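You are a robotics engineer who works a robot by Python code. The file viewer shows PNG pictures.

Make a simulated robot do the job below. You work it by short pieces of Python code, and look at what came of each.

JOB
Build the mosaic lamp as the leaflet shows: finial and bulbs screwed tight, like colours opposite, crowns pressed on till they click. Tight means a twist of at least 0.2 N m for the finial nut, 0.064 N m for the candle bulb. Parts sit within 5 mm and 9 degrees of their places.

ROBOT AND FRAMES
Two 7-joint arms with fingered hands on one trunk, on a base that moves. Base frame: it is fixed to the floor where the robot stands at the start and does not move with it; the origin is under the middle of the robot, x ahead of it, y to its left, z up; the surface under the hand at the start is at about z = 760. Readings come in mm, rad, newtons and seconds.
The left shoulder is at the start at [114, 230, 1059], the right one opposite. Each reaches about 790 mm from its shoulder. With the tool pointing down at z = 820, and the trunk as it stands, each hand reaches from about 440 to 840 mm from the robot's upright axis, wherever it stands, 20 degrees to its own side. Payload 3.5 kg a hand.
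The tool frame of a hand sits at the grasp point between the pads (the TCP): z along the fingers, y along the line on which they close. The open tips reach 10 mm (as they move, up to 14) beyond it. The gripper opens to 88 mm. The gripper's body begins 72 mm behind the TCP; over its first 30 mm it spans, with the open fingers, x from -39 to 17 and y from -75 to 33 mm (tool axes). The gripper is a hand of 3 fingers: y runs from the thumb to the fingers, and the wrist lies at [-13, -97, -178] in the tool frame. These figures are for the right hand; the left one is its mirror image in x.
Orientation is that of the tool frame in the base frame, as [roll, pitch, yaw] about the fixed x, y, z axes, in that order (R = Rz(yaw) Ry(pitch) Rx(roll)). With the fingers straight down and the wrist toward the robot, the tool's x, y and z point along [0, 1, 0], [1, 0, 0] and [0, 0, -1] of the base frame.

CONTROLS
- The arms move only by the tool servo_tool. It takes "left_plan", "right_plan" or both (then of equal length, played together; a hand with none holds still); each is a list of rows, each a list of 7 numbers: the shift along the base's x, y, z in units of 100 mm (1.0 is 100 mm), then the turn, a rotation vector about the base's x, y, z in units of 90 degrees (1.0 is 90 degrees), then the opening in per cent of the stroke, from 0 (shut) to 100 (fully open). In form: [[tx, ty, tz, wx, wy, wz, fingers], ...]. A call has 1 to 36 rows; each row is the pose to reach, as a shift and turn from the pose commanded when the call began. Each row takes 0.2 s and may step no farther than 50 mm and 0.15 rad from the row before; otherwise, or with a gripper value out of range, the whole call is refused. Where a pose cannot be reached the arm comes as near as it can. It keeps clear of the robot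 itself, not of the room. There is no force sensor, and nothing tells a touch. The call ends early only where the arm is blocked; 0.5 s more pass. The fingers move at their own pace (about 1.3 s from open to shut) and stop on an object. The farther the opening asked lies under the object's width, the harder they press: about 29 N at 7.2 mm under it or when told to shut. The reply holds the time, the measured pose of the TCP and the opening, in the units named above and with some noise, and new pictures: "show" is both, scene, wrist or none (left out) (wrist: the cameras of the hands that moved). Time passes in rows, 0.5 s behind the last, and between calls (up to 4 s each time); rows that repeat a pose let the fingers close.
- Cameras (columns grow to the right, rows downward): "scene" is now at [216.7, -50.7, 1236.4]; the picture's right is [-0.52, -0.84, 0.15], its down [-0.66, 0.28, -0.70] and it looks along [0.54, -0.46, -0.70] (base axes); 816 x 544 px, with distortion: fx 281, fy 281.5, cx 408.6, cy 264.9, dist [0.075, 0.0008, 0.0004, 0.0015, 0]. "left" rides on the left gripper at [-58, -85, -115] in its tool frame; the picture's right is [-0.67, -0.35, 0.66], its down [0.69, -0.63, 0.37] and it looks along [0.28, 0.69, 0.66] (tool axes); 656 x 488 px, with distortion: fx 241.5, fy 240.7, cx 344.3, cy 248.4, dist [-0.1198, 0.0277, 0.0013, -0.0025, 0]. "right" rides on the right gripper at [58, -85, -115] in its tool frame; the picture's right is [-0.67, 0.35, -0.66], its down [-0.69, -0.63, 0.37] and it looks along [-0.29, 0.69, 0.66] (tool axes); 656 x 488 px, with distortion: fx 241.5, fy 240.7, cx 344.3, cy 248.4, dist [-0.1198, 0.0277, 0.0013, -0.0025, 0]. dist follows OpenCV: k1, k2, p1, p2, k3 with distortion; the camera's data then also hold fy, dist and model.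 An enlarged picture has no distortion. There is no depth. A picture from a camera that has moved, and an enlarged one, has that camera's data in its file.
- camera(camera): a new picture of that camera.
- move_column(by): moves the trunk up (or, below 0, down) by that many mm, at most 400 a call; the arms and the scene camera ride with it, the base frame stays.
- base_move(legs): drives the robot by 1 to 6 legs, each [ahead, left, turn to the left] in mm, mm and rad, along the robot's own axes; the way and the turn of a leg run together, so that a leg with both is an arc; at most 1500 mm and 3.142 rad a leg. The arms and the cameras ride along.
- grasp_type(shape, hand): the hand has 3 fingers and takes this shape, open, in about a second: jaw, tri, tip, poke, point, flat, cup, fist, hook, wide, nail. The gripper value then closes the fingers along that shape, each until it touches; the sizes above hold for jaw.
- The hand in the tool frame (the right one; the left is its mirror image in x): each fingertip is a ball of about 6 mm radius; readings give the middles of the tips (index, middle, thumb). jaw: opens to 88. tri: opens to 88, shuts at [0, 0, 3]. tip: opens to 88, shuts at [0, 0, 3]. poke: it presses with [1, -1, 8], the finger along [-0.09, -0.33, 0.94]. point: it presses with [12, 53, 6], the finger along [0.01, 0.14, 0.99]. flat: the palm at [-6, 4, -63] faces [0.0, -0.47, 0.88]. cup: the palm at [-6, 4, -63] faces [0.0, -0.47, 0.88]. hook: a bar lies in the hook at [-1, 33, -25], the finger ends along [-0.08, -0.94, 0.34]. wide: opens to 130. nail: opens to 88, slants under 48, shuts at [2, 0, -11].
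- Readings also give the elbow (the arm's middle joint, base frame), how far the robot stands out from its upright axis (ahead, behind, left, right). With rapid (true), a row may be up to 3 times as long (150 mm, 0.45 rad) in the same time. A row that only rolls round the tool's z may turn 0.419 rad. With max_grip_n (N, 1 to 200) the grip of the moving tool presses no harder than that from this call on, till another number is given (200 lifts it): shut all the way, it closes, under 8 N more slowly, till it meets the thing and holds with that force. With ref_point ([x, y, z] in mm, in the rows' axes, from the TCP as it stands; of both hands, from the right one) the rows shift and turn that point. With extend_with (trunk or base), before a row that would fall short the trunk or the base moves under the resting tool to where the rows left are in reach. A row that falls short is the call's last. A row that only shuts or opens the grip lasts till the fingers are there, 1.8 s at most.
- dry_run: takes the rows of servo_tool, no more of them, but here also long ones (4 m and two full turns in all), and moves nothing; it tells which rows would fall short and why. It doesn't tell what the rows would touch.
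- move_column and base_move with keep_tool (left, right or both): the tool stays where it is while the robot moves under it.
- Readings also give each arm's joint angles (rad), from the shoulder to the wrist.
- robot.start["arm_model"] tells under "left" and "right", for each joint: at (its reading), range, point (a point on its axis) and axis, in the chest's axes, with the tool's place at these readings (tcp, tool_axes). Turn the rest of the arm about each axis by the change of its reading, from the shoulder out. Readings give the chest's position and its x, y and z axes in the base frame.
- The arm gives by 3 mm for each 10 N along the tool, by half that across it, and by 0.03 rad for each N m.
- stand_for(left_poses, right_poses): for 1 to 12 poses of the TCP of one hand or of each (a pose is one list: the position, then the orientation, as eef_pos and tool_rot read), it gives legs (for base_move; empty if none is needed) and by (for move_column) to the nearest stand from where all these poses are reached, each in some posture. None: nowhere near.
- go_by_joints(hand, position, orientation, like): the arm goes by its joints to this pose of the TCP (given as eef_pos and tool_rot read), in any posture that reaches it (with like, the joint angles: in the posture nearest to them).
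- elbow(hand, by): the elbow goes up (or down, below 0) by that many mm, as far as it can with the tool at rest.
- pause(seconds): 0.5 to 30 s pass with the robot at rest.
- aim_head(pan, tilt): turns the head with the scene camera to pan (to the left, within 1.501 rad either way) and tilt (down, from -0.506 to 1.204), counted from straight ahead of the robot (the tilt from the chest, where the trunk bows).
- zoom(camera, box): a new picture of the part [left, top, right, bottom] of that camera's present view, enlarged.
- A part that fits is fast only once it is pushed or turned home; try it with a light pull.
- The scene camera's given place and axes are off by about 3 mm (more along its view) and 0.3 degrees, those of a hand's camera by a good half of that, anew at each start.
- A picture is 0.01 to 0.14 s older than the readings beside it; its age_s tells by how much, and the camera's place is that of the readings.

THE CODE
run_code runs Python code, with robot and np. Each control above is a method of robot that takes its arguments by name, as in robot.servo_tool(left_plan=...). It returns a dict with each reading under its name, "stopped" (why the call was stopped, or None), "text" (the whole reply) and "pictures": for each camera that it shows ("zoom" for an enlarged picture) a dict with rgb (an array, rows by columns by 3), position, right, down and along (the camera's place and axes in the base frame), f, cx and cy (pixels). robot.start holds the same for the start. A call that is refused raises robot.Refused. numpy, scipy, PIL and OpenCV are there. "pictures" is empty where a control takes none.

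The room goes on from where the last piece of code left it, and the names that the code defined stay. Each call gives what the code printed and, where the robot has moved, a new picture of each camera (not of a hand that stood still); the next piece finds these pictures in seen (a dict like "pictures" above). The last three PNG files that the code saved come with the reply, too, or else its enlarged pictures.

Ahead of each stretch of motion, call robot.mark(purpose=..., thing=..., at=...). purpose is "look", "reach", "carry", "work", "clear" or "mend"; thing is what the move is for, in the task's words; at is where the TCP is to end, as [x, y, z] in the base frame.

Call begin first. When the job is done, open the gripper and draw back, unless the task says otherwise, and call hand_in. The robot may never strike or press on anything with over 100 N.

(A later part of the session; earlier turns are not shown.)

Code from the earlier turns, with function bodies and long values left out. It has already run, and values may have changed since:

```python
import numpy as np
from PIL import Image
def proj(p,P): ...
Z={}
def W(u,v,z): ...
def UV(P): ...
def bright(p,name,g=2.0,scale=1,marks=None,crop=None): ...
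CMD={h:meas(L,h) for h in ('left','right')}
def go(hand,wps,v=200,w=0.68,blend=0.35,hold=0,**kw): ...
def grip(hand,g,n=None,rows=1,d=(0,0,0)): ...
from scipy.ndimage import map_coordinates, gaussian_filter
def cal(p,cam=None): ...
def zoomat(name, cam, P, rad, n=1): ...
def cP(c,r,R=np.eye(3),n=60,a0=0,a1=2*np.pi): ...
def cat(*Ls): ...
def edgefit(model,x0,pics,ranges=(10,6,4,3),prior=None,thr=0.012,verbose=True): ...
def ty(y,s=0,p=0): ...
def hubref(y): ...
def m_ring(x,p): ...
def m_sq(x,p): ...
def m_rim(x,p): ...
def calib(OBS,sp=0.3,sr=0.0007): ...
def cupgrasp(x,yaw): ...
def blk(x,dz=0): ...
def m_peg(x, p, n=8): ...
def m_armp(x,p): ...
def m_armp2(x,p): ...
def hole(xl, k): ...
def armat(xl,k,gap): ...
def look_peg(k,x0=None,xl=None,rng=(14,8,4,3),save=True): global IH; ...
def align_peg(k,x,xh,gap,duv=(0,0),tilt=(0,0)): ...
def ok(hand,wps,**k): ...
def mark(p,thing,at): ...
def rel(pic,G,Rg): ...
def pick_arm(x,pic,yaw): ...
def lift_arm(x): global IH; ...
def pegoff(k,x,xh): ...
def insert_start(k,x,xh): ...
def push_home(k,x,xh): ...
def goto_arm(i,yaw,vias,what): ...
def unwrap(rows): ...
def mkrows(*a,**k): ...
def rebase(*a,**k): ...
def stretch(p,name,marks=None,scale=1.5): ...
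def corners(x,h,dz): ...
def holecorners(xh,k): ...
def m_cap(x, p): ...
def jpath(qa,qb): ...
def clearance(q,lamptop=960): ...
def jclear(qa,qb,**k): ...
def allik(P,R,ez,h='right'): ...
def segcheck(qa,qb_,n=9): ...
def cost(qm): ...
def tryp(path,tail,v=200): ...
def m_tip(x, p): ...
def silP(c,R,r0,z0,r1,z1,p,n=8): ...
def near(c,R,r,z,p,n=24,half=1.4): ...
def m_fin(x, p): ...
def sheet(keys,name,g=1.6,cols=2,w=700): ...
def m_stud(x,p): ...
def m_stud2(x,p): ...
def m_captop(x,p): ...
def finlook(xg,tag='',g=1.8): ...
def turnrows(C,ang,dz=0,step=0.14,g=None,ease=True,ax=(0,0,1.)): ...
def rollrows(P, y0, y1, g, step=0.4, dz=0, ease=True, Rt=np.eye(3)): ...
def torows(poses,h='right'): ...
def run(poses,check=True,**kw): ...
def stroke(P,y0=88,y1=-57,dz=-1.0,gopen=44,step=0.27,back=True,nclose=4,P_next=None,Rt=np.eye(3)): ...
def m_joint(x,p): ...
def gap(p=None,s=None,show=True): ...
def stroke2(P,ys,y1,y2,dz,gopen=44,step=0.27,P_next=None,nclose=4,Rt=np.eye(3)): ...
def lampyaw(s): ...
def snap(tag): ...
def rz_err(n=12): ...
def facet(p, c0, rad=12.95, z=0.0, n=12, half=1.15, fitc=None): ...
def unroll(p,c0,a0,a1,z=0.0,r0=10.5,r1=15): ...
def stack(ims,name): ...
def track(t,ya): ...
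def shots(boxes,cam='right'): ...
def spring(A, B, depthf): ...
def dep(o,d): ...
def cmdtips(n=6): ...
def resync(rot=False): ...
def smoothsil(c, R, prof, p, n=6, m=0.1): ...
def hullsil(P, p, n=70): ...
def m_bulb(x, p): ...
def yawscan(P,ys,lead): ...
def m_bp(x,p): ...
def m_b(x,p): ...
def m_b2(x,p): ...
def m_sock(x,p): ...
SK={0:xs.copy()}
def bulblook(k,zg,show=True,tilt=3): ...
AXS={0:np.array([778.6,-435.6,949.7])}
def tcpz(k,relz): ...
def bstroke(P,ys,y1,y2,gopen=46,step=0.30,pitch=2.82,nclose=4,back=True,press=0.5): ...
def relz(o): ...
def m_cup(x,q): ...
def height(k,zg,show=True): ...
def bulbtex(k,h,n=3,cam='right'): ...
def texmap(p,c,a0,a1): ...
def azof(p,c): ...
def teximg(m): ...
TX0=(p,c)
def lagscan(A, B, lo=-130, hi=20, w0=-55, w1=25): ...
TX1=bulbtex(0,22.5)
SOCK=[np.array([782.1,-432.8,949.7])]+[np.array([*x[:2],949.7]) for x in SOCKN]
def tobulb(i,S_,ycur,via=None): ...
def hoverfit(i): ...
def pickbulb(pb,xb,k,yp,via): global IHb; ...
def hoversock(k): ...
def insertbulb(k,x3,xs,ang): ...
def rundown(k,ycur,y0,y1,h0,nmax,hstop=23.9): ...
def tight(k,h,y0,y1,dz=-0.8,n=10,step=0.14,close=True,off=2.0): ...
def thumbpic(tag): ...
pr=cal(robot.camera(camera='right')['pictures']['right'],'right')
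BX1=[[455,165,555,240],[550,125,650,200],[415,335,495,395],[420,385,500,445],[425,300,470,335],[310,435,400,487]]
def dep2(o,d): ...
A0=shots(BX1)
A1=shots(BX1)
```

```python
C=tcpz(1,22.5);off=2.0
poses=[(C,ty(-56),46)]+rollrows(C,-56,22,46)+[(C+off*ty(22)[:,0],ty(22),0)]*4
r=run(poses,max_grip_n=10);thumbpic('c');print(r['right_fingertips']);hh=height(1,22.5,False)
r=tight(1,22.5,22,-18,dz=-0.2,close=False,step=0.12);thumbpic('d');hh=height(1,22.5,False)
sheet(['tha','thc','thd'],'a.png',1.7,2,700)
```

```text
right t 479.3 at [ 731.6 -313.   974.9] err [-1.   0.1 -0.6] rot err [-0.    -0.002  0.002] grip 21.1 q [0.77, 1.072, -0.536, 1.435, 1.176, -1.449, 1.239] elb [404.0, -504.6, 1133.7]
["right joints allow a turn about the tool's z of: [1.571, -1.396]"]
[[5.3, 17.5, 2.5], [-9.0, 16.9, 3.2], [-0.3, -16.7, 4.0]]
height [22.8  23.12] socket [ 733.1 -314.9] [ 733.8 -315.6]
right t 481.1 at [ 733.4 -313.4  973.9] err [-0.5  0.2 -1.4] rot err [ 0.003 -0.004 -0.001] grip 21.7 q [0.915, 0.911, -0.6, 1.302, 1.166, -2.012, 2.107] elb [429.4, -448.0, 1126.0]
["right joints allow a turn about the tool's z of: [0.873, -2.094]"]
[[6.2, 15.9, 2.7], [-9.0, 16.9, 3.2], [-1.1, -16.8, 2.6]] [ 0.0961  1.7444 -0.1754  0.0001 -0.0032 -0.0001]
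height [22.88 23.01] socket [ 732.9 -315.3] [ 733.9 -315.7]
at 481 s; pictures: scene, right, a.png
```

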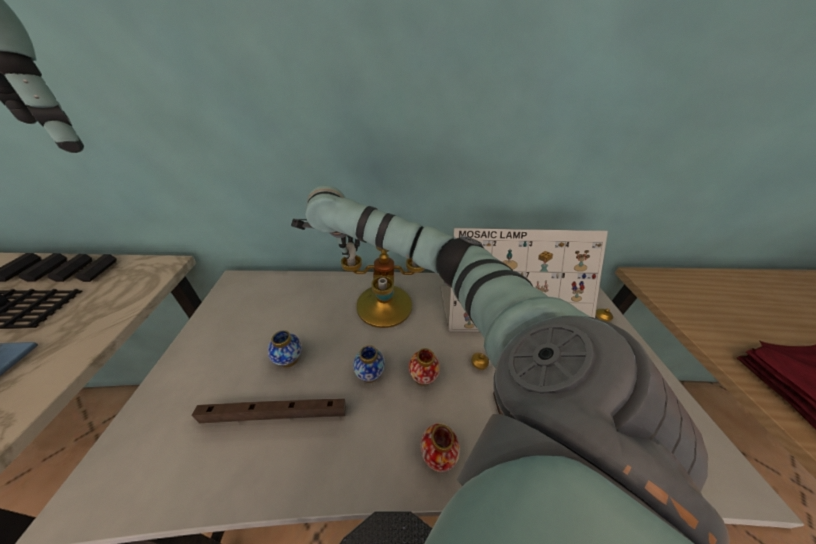

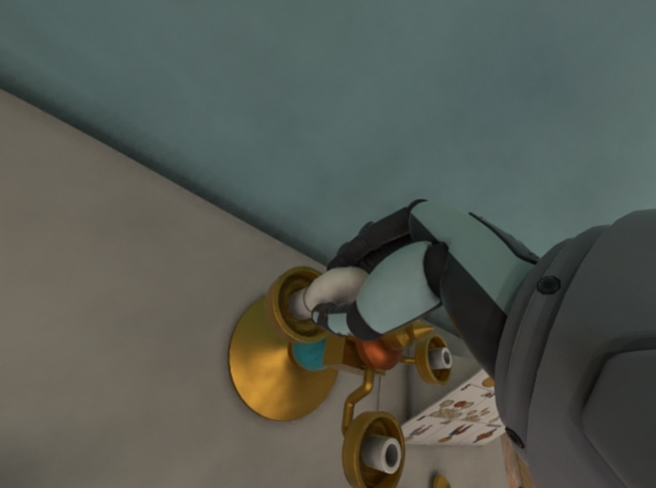

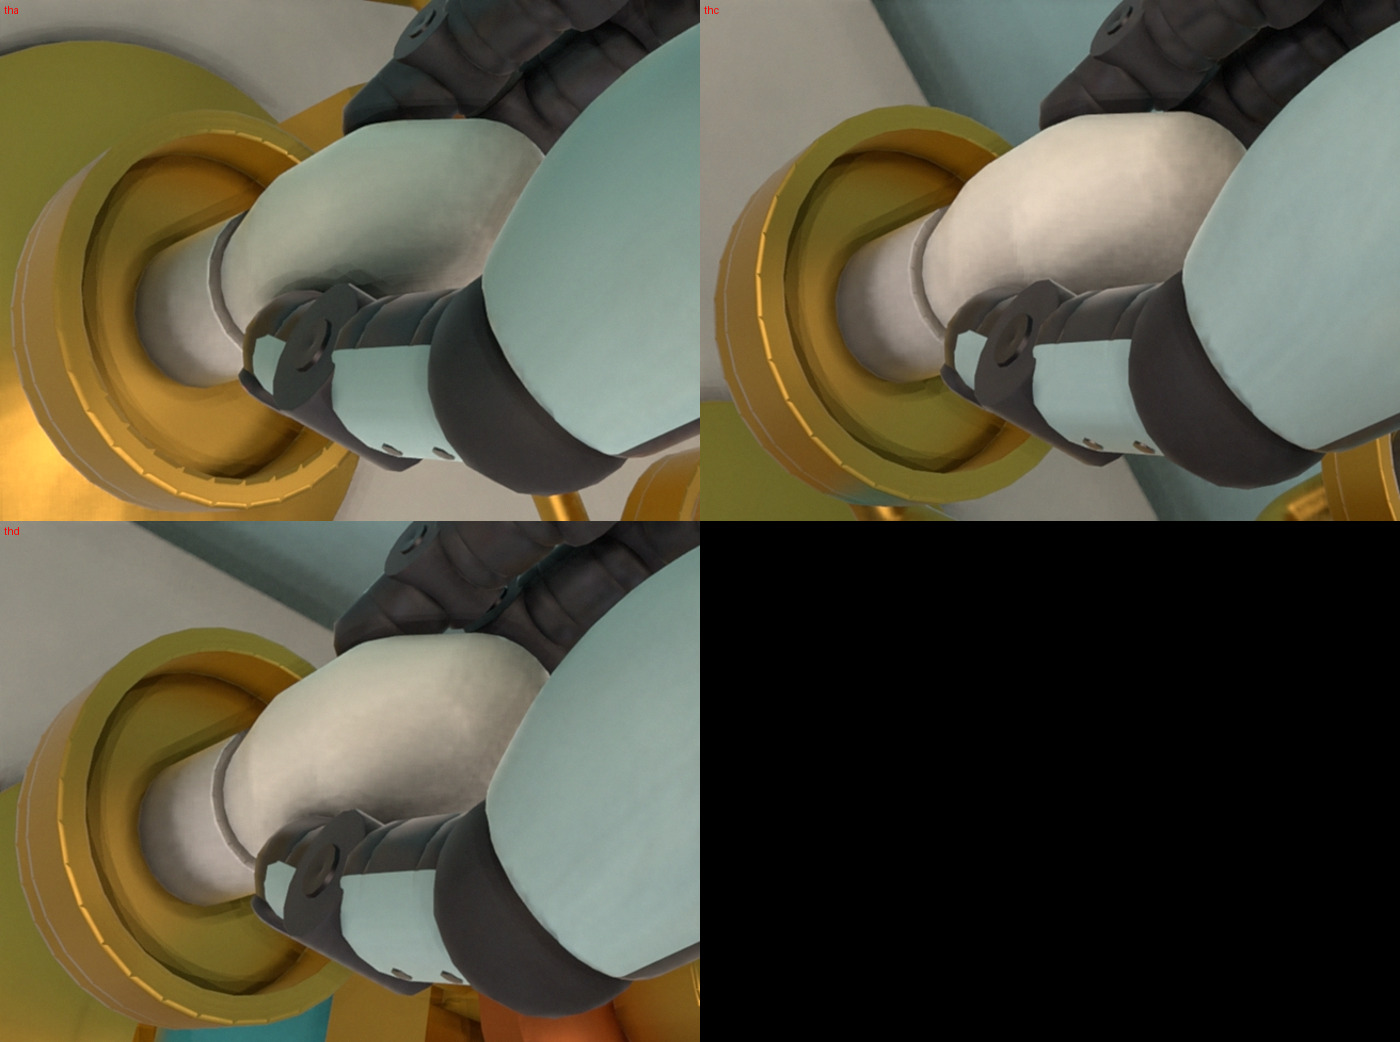

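```python
TXa=bulbtex(1,22.8)
r=tight(1,22.3,-18,-58,dz=0,close=False,step=0.12);thumbpic('e');hh=height(1,22.5,False)
TXb=bulbtex(1,22.8);lagscan(TXa,TXb,w0=-65,w1=15)
sheet(['tha','thc','thd','the'],'a.png',1.7,2,700);stack([teximg(texmap(*T_,azof(*T_)-75,azof(*T_)+45)) for T_ in (TXa,TXb)],'b.png')
```

```text
right t 482.9 at [ 735.4 -314.8  974.9] err [ 0.8 -0.  -0.4] rot err [0.    0.002 0.01 ] grip 22.1 q [1.119, 0.663, -0.529, 0.803, 1.25, -2.436, 2.759] elb [447.6, -354.4, 1139.7]
["right joints allow a turn about the tool's z of: [0.175, -2.793]"]
[[5.1, 16.1, 2.4], [-10.3, 16.9, 3.5], [-2.0, -18.3, 0.9]] [ 1.0713 -0.2783 -1.6842  0.0009  0.0061  0.0094]
height [22.23 21.37] socket [ 732.6 -315.6] [ 733.9 -315.8]
turn [-40.     0.26] next best [-53.25   0.13]
at 483 s; pictures: scene, right, a.png, b.png
```

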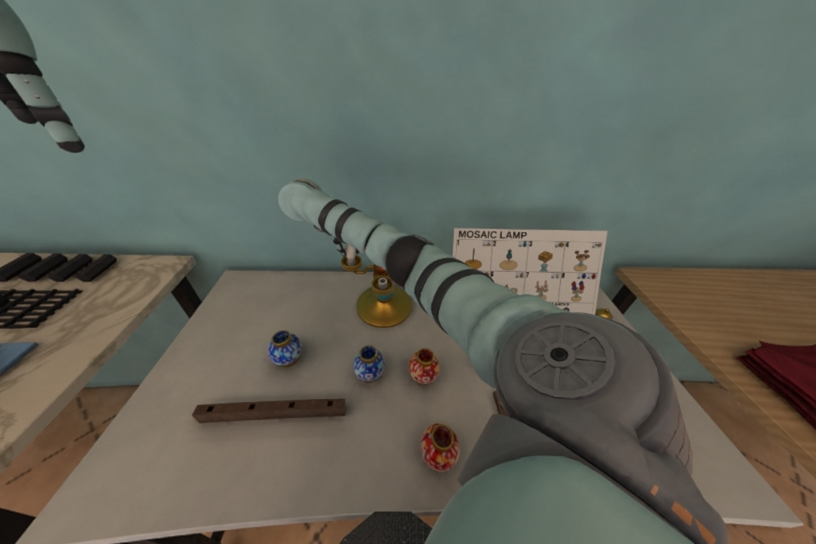

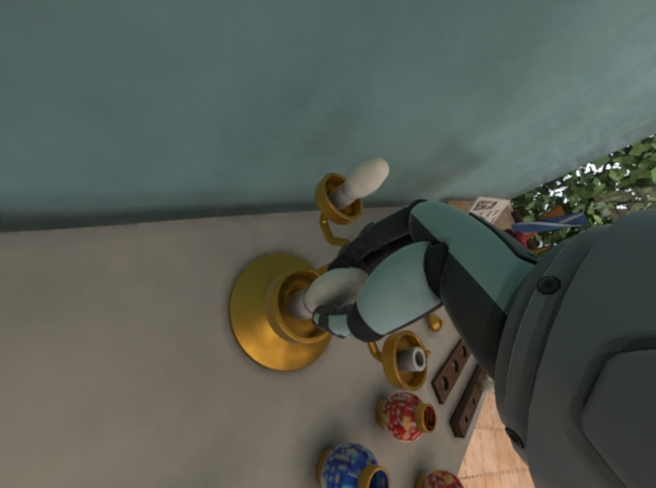

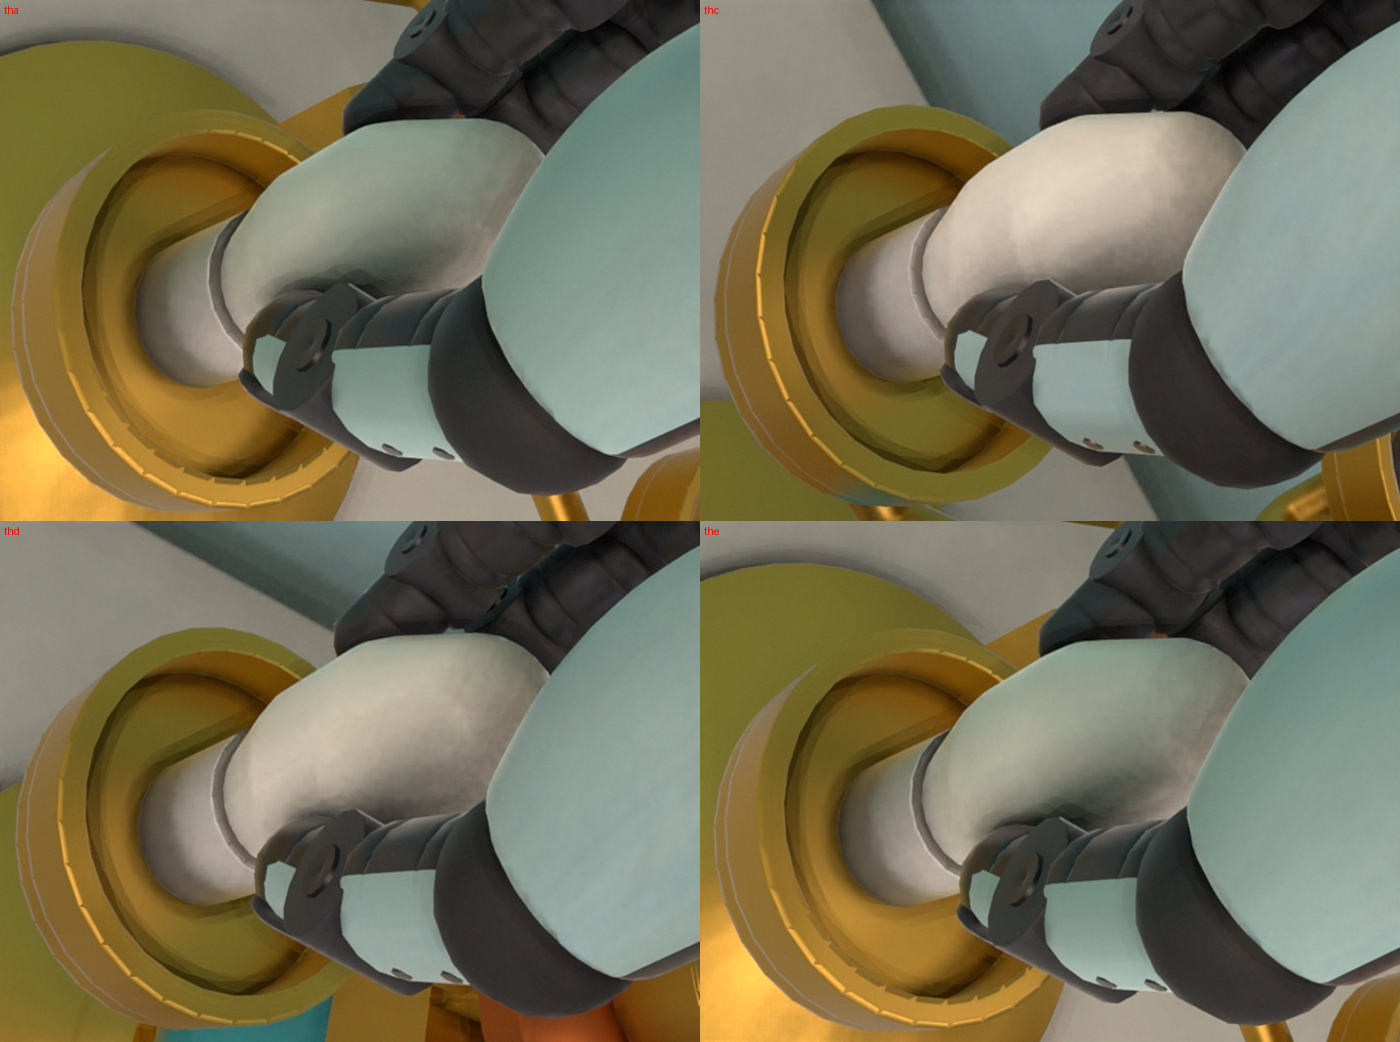

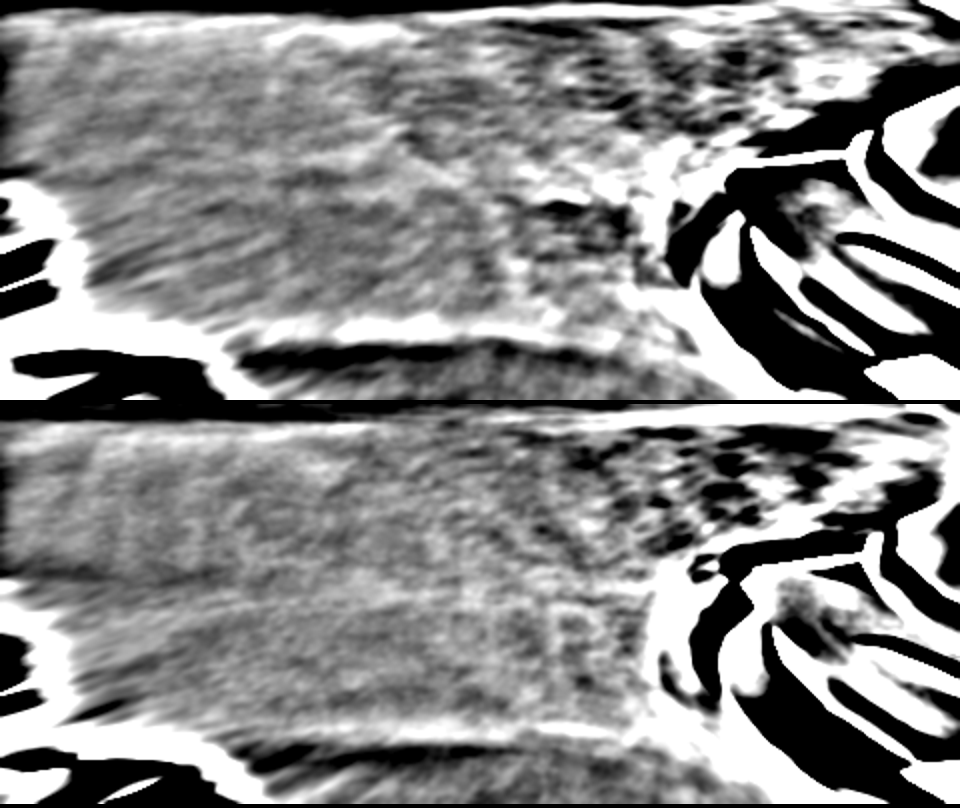

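```python
A2=shots(BX1);print('loaded vs earlier gripped');spring(A0,A2,dep2)
r=grip('right',48,rows=2);A3=shots(BX1);print('spring-back');spring(A2,A3,dep2);print('open vs earlier open');spring(A1,A3,dep2);thumbpic('f');height(1,22.5)
```

```text
loaded vs earlier gripped
shift mm [-0.14  0.   -0.72] turn mrad [ 3.1 -3.6  6.6] inl 173 / 287 sd [0.05 0.02 0.06 0.03 0.07 0.03]
right t 484.4 at [ 735.  -314.8  974.9] err [ 0.4 -0.  -0.4] rot err [-0.001  0.004  0.001] grip 41.7 q [1.121, 0.661, -0.524, 0.801, 1.253, -2.449, 2.772] elb [451.6, -356.8, 1138.3]
["right joints allow a turn about the tool's z of: [0.175, -2.793]"]
spring-back
shift mm [-0.63 -0.2   0.77] turn mrad [ 0.   0.8 -7. ] inl 175 / 303 sd [0.05 0.02 0.06 0.03 0.06 0.03]
open vs earlier open
shift mm [-0.86  0.16 -0.61] turn mrad [ 3.3 -0.9 -4.4] inl 210 / 308 sd [0.05 0.02 0.05 0.03 0.05 0.03]
height [22.45 20.81] socket [ 733.2 -315.9] [ 733.9 -315.6]
at 484 s; pictures: scene, right, a.png, b.png
```

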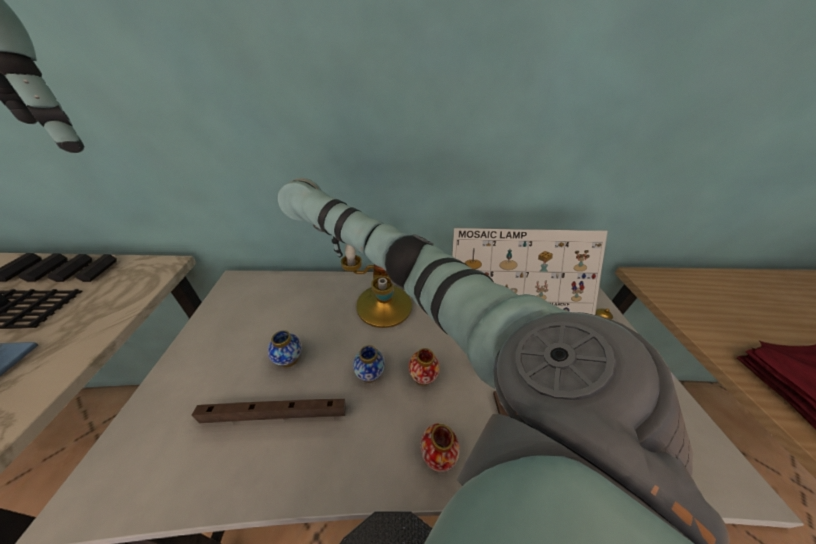

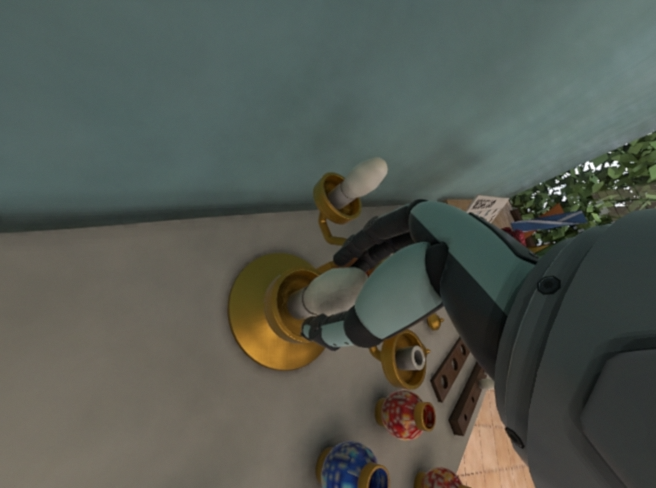

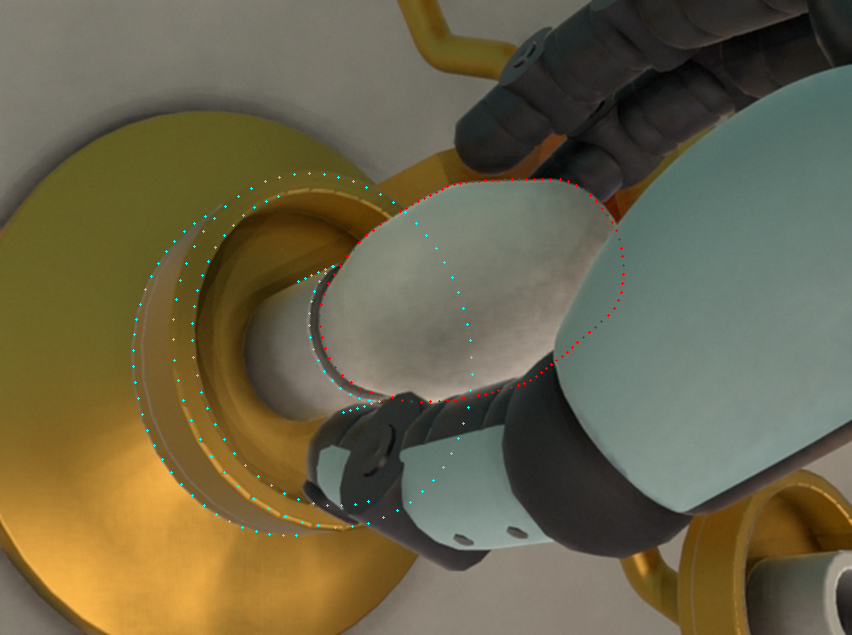

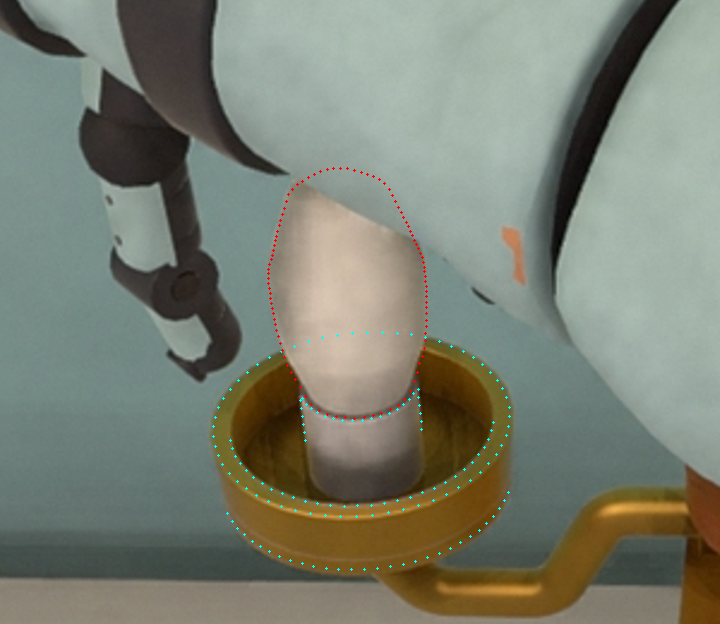

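```python
C=tcpz(1,22.3)
poses=rollrows(C,-58,-3,48)+[(C+off*ty(-3)[:,0],ty(-3),0)]*4+[(P+off*R[:,0],R,0) for P,R,g in rollrows(C,-3,-58,0,0.13,dz=-0.2)]
r=run(poses,max_grip_n=10);thumbpic('g');print(r['right_fingertips']);hh=height(1,22.3,False)
A4=shots(BX1);spring(A0,A4,dep2)
sheet(['tha','the','thg'],'a.png',1.7,2,700)
```

```text
Traceback (most recent call last):
  File "code181", line 3, in <module>
    r=run(poses,max_grip_n=10);thumbpic('g');print(r['right_fingertips']);hh=height(1,22.3,False)
  File "code130", line 16, in run
    return play({'right':rows},**kw)
  File "code18", line 42, in play
    r=robot.servo_tool(**{h+'_plan':p[:k] for h,p in plans.items()},**kw);L=r
Refused: row 1 steps farther than a row can; nothing moved
at 484 s; pictures: scene
```

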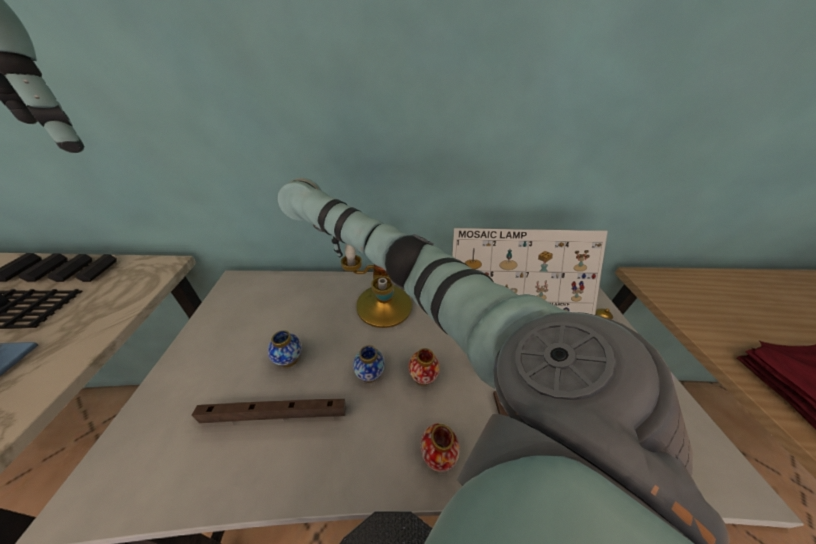

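```python
poses=[(C,ty(-51),48)]+rollrows(C,-51,-3,48)+[(C+off*ty(-3)[:,0],ty(-3),0)]*4+[(P+off*R[:,0],R,0) for P,R,g in rollrows(C,-3,-58,0,0.13,dz=-0.2)]
r=run(poses,max_grip_n=10);thumbpic('g');print(r['right_fingertips']);hh=height(1,22.3,False)
A4=shots(BX1);spring(A0,A4,dep2)
sheet(['tha','the','thg'],'a.png',1.7,2,700)
```

```text
right t 488.3 at [ 736.8 -313.5  974.9] err [ 2.2  1.3 -0.2] rot err [-0.    -0.002  0.005] grip 20.4 q [1.119, 0.667, -0.532, 0.81, 1.257, -2.442, 2.773] elb [448.4, -356.2, 1140.0]
["right joints allow a turn about the tool's z of: [0.175, -2.793]"]
[[5.2, 15.0, 2.8], [-8.4, 16.8, 2.9], [0.5, -17.0, 3.0]]
height [23.33 21.58] socket [ 734.2 -315.4] [ 734.  -315.7]
shift mm [ 1.63  0.31 -0.63] turn mrad [ 3.9 -6.9  3.5] inl 186 / 292 sd [0.05 0.02 0.05 0.03 0.05 0.03]
at 488 s; pictures: scene, right, a.png
```

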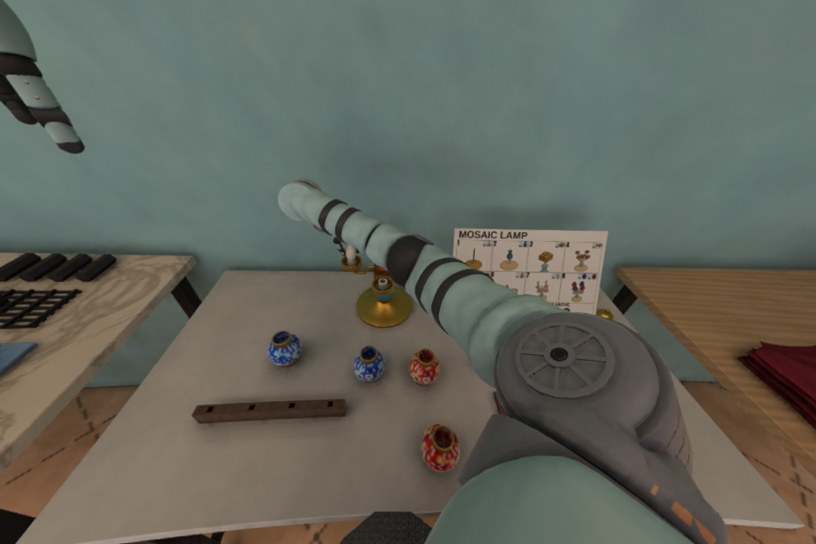

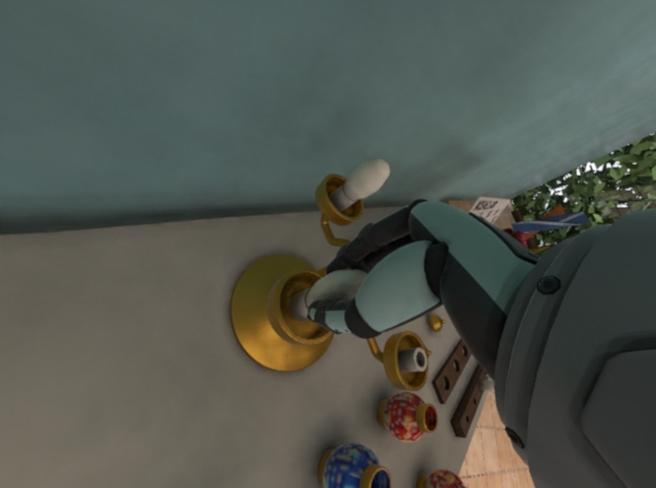

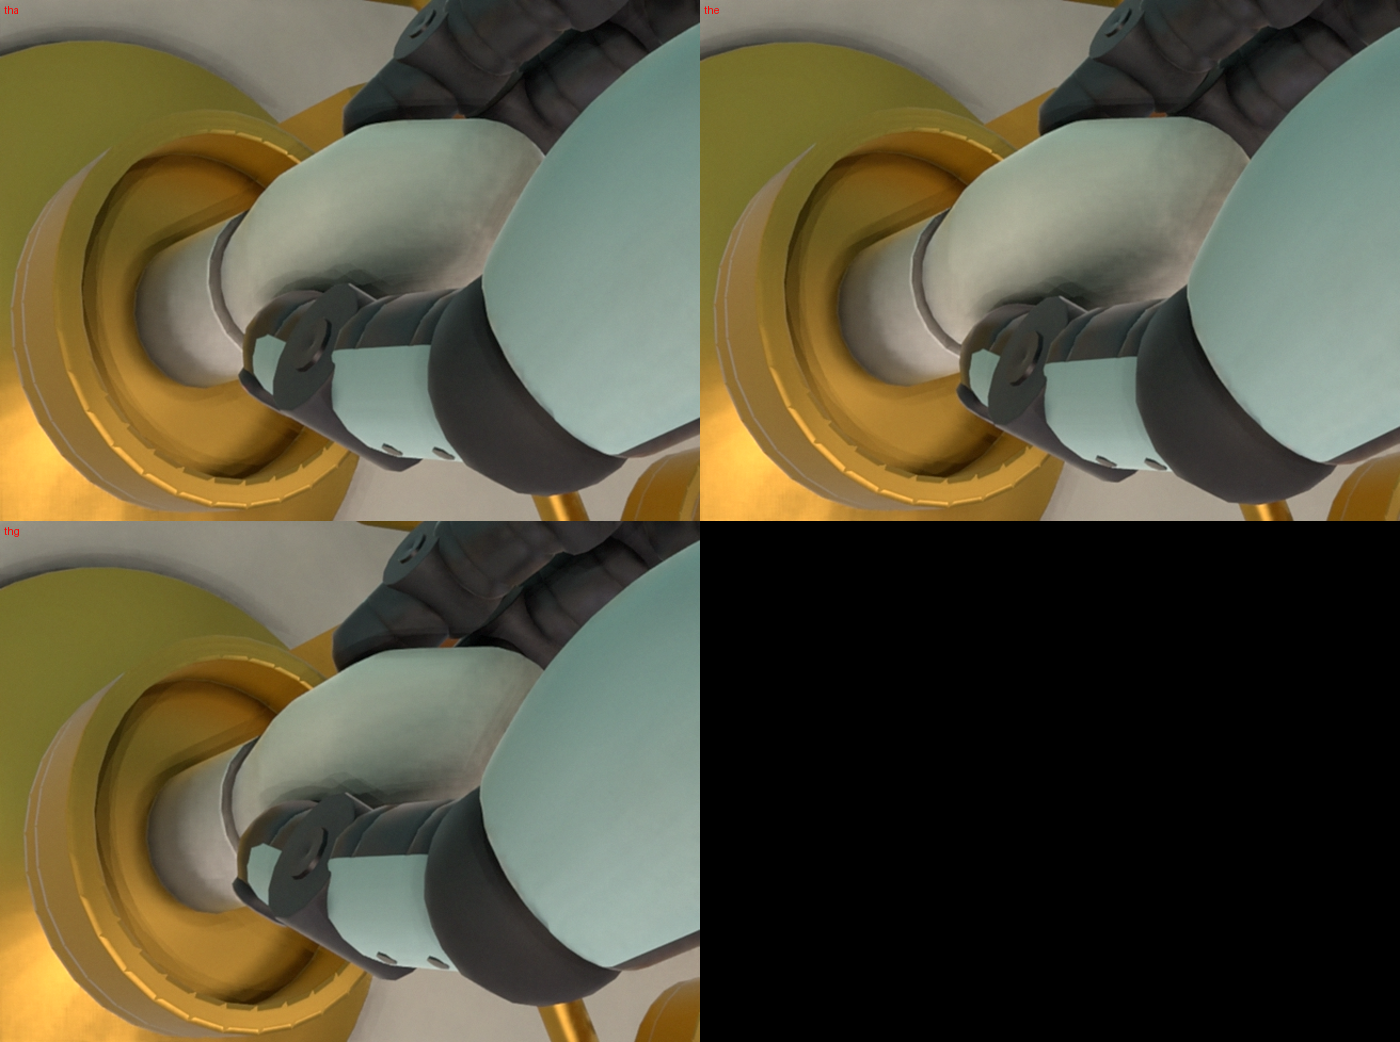

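```python
def finegap(p,k,out=None):
    def ms(x,q):
        c=np.array(x[:3]);I=np.eye(3);o=np.array(q['position'])-c;az=np.arctan2(o[1],o[0])
        return cat(cP(c,11.0,I,60,az-1.35,az+0.55),cP(c+[0,0,-9.28],24.85,I,40,az-1.5,az+1.3),cP(c+[0,0,-9.28],27.8,I,40,az-1.5,az+1.3),silP(c,I,11,-14,11,-2,q,10))
    xs=edgefit(ms,SK[k][:3],[p],ranges=(24,14,8,5,3),prior=[3,3,0],verbose=False)
    xs=edgefit(lambda x,q:tuple(a[:60] for a in ms(x,q)),xs,[p],ranges=(4,3),prior=[0.3,0.3,0],verbose=False)
    o=np.array(p['position'])-xs;az=np.arctan2(o[1],o[0])
    th=np.linspace(az-0.9,az+0.45,240);zz=np.linspace(-3,7,201)
    P=xs+np.stack([10.08*np.cos(th)+0*zz[:,None],10.08*np.sin(th)+0*zz[:,None],zz[:,None]+0*th],2).reshape(-1,3);uv=proj(p,P)
    g=map_coordinates(p['rgb'].astype(float).mean(2),[uv[:,1],uv[:,0]],order=1).reshape(len(zz),-1)
    d=np.gradient(gaussian_filter(np.log(g),(2,1.5)),axis=0);lo=np.searchsorted(zz,0.3);e=zz[lo+d[lo:].argmax(0)]
    print('glass edge',np.median(e).round(2),np.mean(e).round(2),'cam az',np.degrees(az).round(0))
    if out is not None: out.append(Image.fromarray(np.clip(g[::-1]/g.max()*255,0,255).astype(np.uint8)).convert('RGB').resize((960,130)))
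    return np.median(e)
ims=[]
for t in 'abcdefg': print(t,end=' ');finegap(Z['th'+t],1,ims)
stack(ims,'a.png')
```

```text
a glass edge 1.35 1.36 cam az 65.0
b glass edge 1.3 1.35 cam az 65.0
c glass edge 1.3 1.33 cam az 146.0
d glass edge 3.4 2.95 cam az 106.0
e glass edge 0.95 0.98 cam az 66.0
f glass edge 0.95 0.99 cam az 66.0
g glass edge 1.0 1.41 cam az 65.0
at 488 s; pictures: a.png
```

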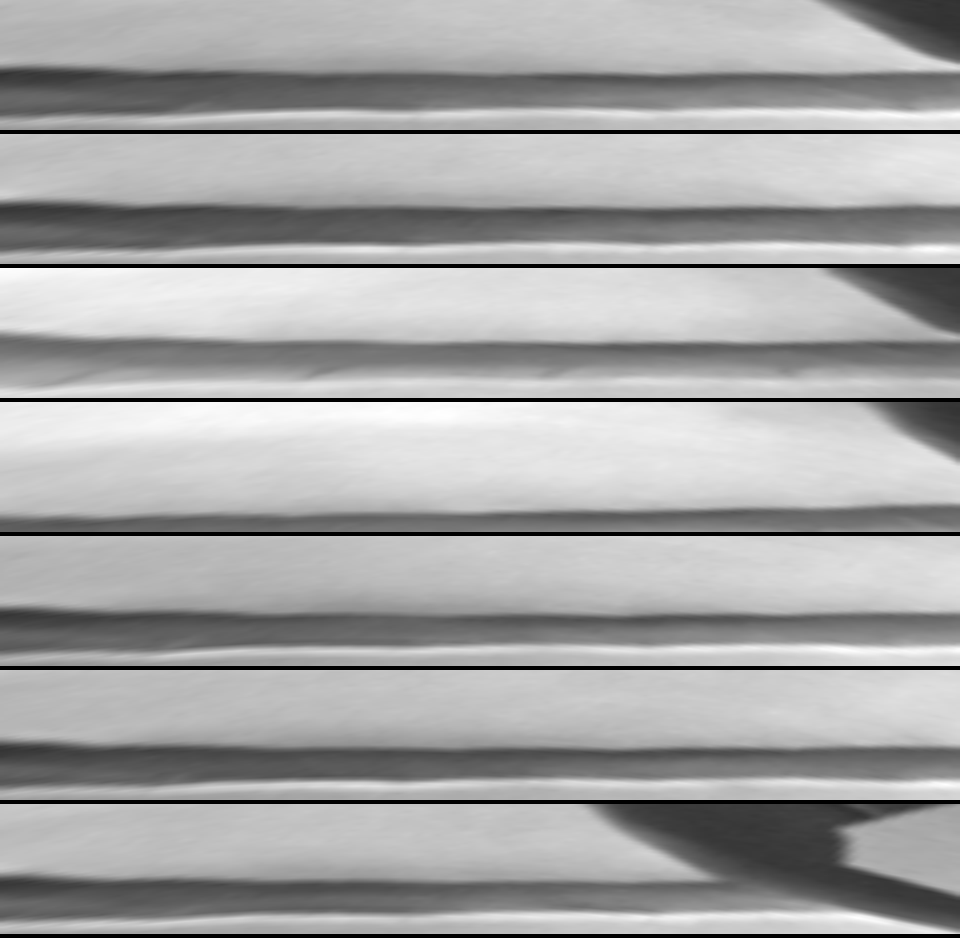

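```python
ims=[]
SKb=dict(SK)
p=dict(TX0[0]);SK[0]=np.array([779.9,-435.3,949.7,0,0]);finegap(p,0,ims)
SK[0]=np.array([*TX1[1][:2],949.7,0,0]);print(TX1[1]);finegap(dict(TX1[0]),0,ims)
SK[0]=np.array([782.1,-432.8,949.7,0,0]);p=zoomat('t','right',SK[0][:3]+[0,0,5],30);finegap(p,0,ims)
stack(ims,'a.png');bright(p,'b.png',1.6,1.3)
```

```text
glass edge 4.8 4.03 cam az -174.0
[ 781.26710811 -433.36871185  972.46608789]
glass edge 4.0 3.64 cam az 81.0
glass edge 0.5 0.54 cam az 91.0
at 488 s; pictures: a.png, b.png
```

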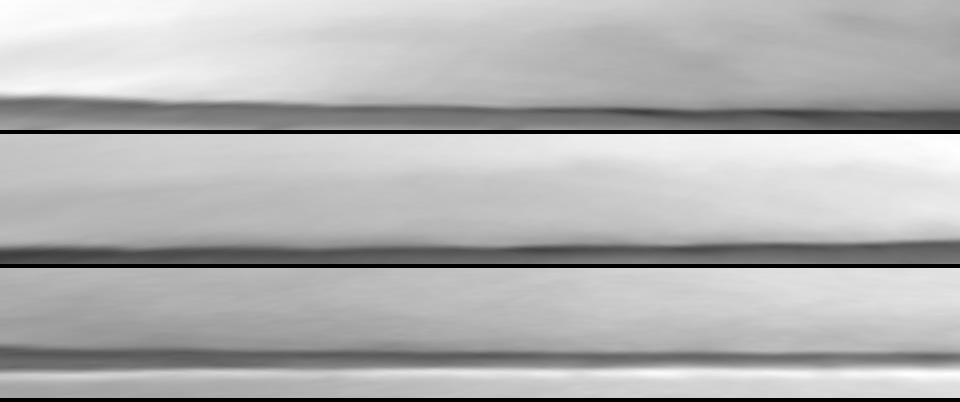

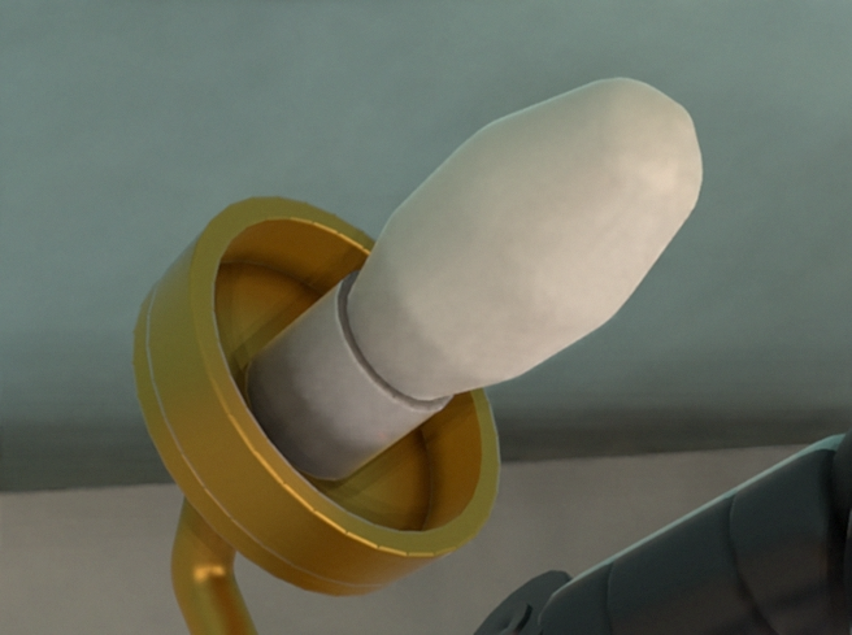

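```python
def band(p,k,out=None,h=22.3):
    S_=SK[k][:3];xb=edgefit(m_b,[*(S_+[0,0,h]),0,0],[p],ranges=(30,16,8,5),prior=[3,3,0,0,0],verbose=False);xs=np.array([xb[0],xb[1],S_[2]])
    o=np.array(p['position'])-xs;az=np.arctan2(o[1],o[0]);th=np.linspace(az-0.6,az+0.2,160);zz=np.linspace(-7,8,301)
    P=xs+np.stack([10.08*np.cos(th)+0*zz[:,None],10.08*np.sin(th)+0*zz[:,None],zz[:,None]+0*th],2).reshape(-1,3);uv=proj(p,P)
    g=np.log(map_coordinates(p['rgb'].astype(float).mean(2),[uv[:,1],uv[:,0]],order=1).reshape(len(zz),-1))
    d=np.gradient(gaussian_filter(g,(2.5,4)),axis=0);up=d.argmax(0);w=[]
    for j in range(d.shape[1]):
        a=max(0,up[j]-110);w.append((up[j]-(a+d[a:up[j]-5,j].argmin()))*0.05)
    el=np.degrees(np.arctan2(o[2],np.hypot(o[0],o[1])-10))
    w=np.array(w);m=np.median(w);w=w[np.abs(w-m)<0.4].mean()
    print('band',w.round(2),'elev',el.round(1),'gap',(w-0.92*np.tan(np.radians(el))).round(2))
    if out is not None: out.append(Image.fromarray(np.clip(np.exp(g[::-1]-g.max())*255,0,255).astype(np.uint8)).convert('RGB').resize((640,150)))
    return w-0.92*np.tan(np.radians(el))
ims=[]
for t in 'abcdefg': print(t,end=' ');band(Z['th'+t],1,ims)
SK[0]=np.array([779.9,-435.3,949.7,0,0]);band(dict(TX0[0]),0,ims)
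SK[0]=np.array([782.1,-432.8,949.7,0,0]);band(dict(TX1[0]),0,ims);band(Z['t'],0,ims)
S=Image.new('RGB',(1284,154*5))
for i,I in enumerate(ims): S.paste(I,((i//5)*644,(i%5)*154))
S.save('a.png')
```

```text
a band 2.75 elev 55.1 gap 1.43
b band 2.74 elev 55.4 gap 1.41
c band 2.76 elev 55.2 gap 1.44
d band 2.54 elev 55.2 gap 1.21
e band 2.36 elev 55.3 gap 1.03
f band 2.37 elev 55.6 gap 1.03
g band 2.4 elev 55.1 gap 1.07
band 1.71 elev 55.8 gap 0.35
band 2.63 elev 57.8 gap 1.17
band 1.21 elev 34.4 gap 0.58
at 488 s; pictures: a.png
```

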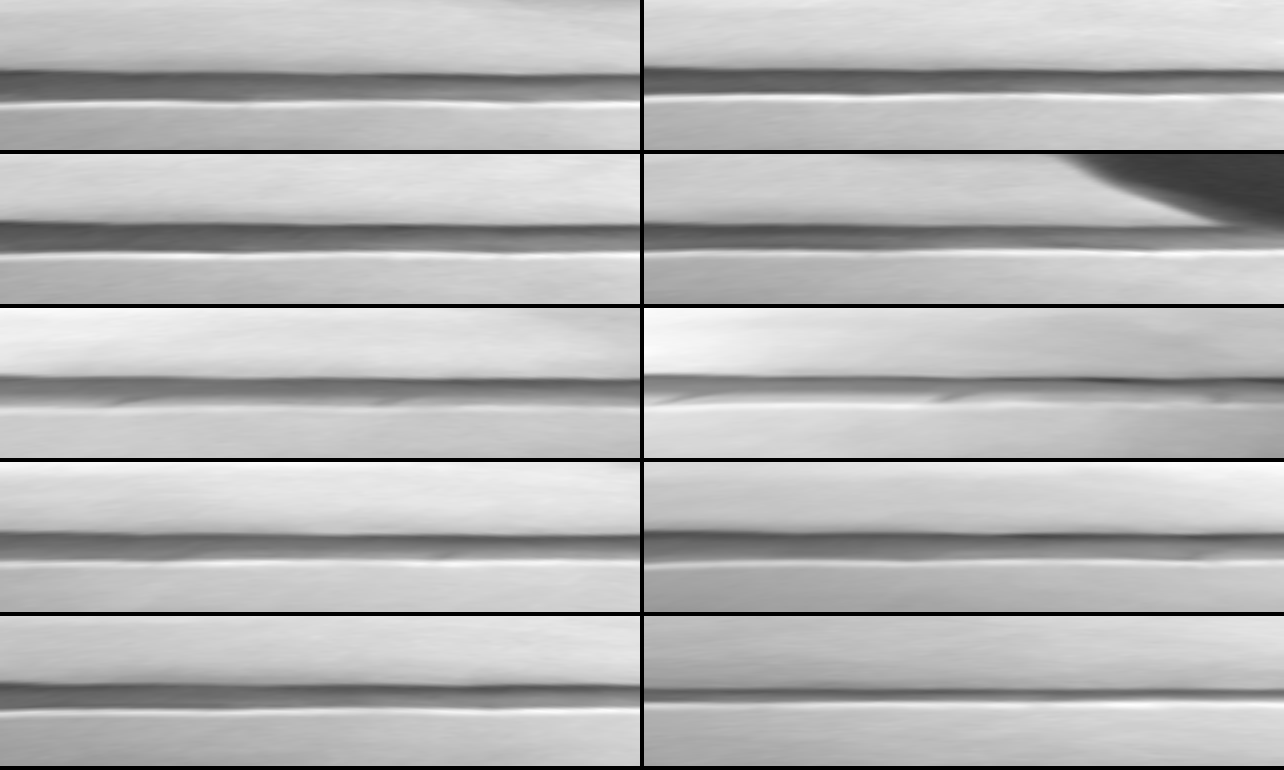

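```python
AXS[1]=np.array([732.9,-315.4,950.0]);C=tcpz(1,22.0);off=1.2;Pc,Rc=CMD['right']
poses=[(Pc,Rc,46),(Pc,Rc,46),(C,ty(-52),46)]+rollrows(C,-52,25,46)+[(C+off*ty(25)[:,0],ty(25),0)]*4+[(P+off*R[:,0],R,0) for P,R,g in rollrows(C,25,-15,0,0.12,dz=-0.2)]
r=run(poses,max_grip_n=20);thumbpic('h');print(r['right_fingertips']);band(Z['thh'],1)
sheet(['thd','thh'],'a.png',1.7,2,700)
```

```text
right t 493.7 at [ 731.6 -315.7  973.8] err [-2.  -1.3 -1. ] rot err [-0.005  0.003  0.005] grip 17.5 q [0.895, 0.923, -0.586, 1.323, 1.157, -1.977, 2.032] elb [425.3, -453.7, 1124.8]
["right joints allow a turn about the tool's z of: [0.873, -2.094]"]
[[5.4, 15.5, 2.7], [-10.2, 13.8, 1.9], [-6.3, -15.0, 2.8]]
band 2.43 elev 55.8 gap 1.08
at 494 s; pictures: scene, right, a.png
```

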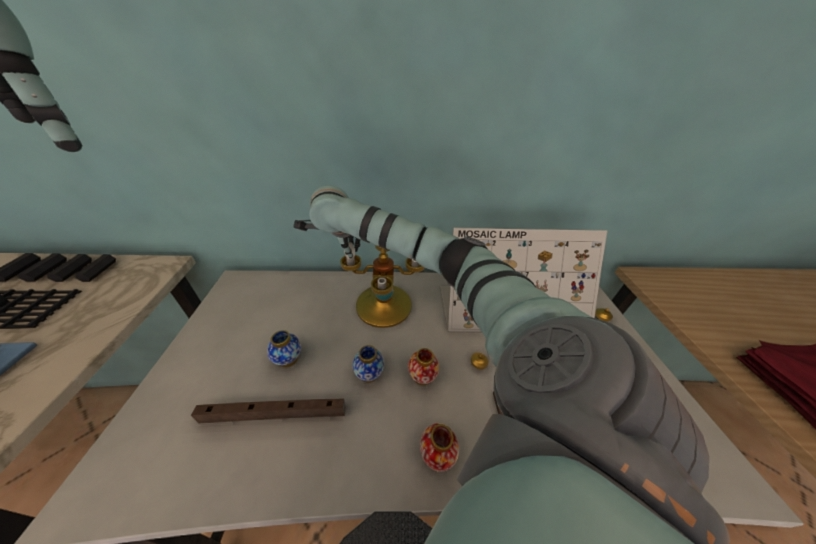

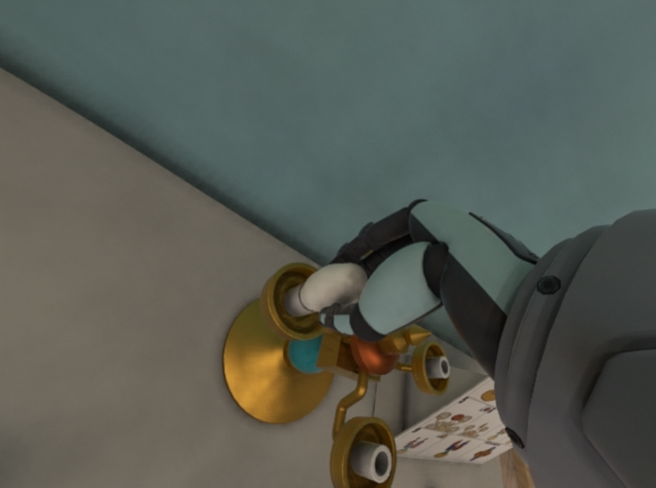

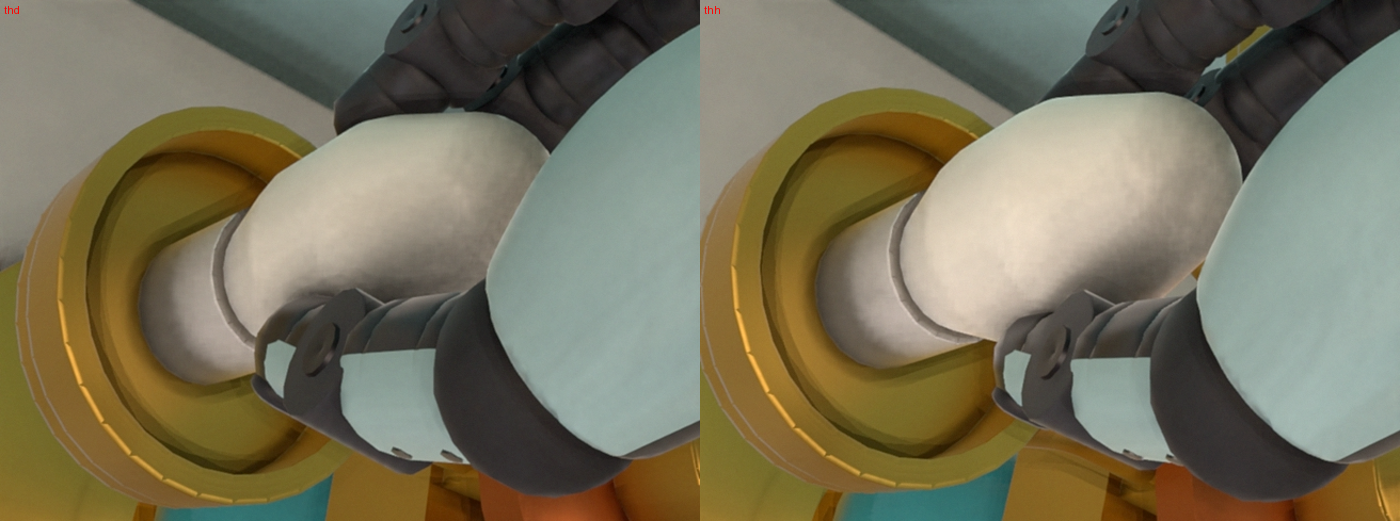

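```python
mark('clear','bulb',AXS[1]+[0,0,76])
r=grip('right',52,rows=2);resync()
path,Gb,Rg=tobulb(2,AXS[1],-15,via=[(W(745,-110,1040),ty(-2),52)])
t=tryp(path,[(Gb,Rg),(Gb+[0,0,80],Rg),(W(520,-420,965),Rg),(W(720,-240,1040),ty(80)),(SOCK[3]+[0,0,70],ty(92)),(SOCK[3]+[0,0,26],ty(92)),(SOCK[3]+[0,0,26],ty(20)),(SOCK[3]+[0,0,26],ty(-58))]);print(t)
if 'every row' in t[2]:
    mark('reach','bulb',Gb)
    r=go('right',path,v=220);pb,xb=hoverfit(2)
    s=zoomat('s_lamp9','scene',[696.5,-397.1,930],110);bright(s,'b.png',1.7,1.3)
    for k_ in (2,3): x=edgefit(m_sock,[*SOCK[k_][:2],950,0,0],[s],ranges=(14,10,6,4,3),prior=[5,5,0,0,0]);print(k_,(x[:2]-SOCK[k_][:2]).round(2));SOCK[k_]=np.array([*x[:2],950.])
```

```text
right t 495.3 at [ 732.6 -314.7  974.3] err [-1.  -0.3 -0.5] rot err [-0.003  0.004  0.003] grip 45.9 q [0.901, 0.922, -0.586, 1.318, 1.159, -1.983, 2.035] elb [424.8, -450.1, 1124.8]
["right joints allow a turn about the tool's z of: [0.873, -2.094]"]
resync by [-0.02 -0.12  0.41] res 0.37
(24, 32, 'every row is in reach')
right t 500.8 at [ 144.7 -661.8  855.5] err [-0.5 -0.2  0. ] rot err [0.002 0.001 0.003] grip 48.0 q [-0.92, 0.106, 1.187, 1.792, 2.208, -1.904, -0.941] elb [-81.2, -491.4, 1051.1]
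["right joints allow a turn about the tool's z of: [0.524, -2.967]"]
fit [ 146.97 -662.83  806.34    0.      0.  ] sd [0.18 0.05 0.24] inl 85 / 97 med 0.46
fit [ 615.89 -363.13  950.      0.      0.  ] sd [0.14 0.12] inl 155 / 216 med 0.71
2 [-0.69  0.15]
fit [ 662.53 -480.53  950.      0.      0.  ] sd [0.16 0.13] inl 164 / 217 med 0.58
3 [-1.16  0.49]
at 501 s; pictures: scene, right, a.png, b.png
```

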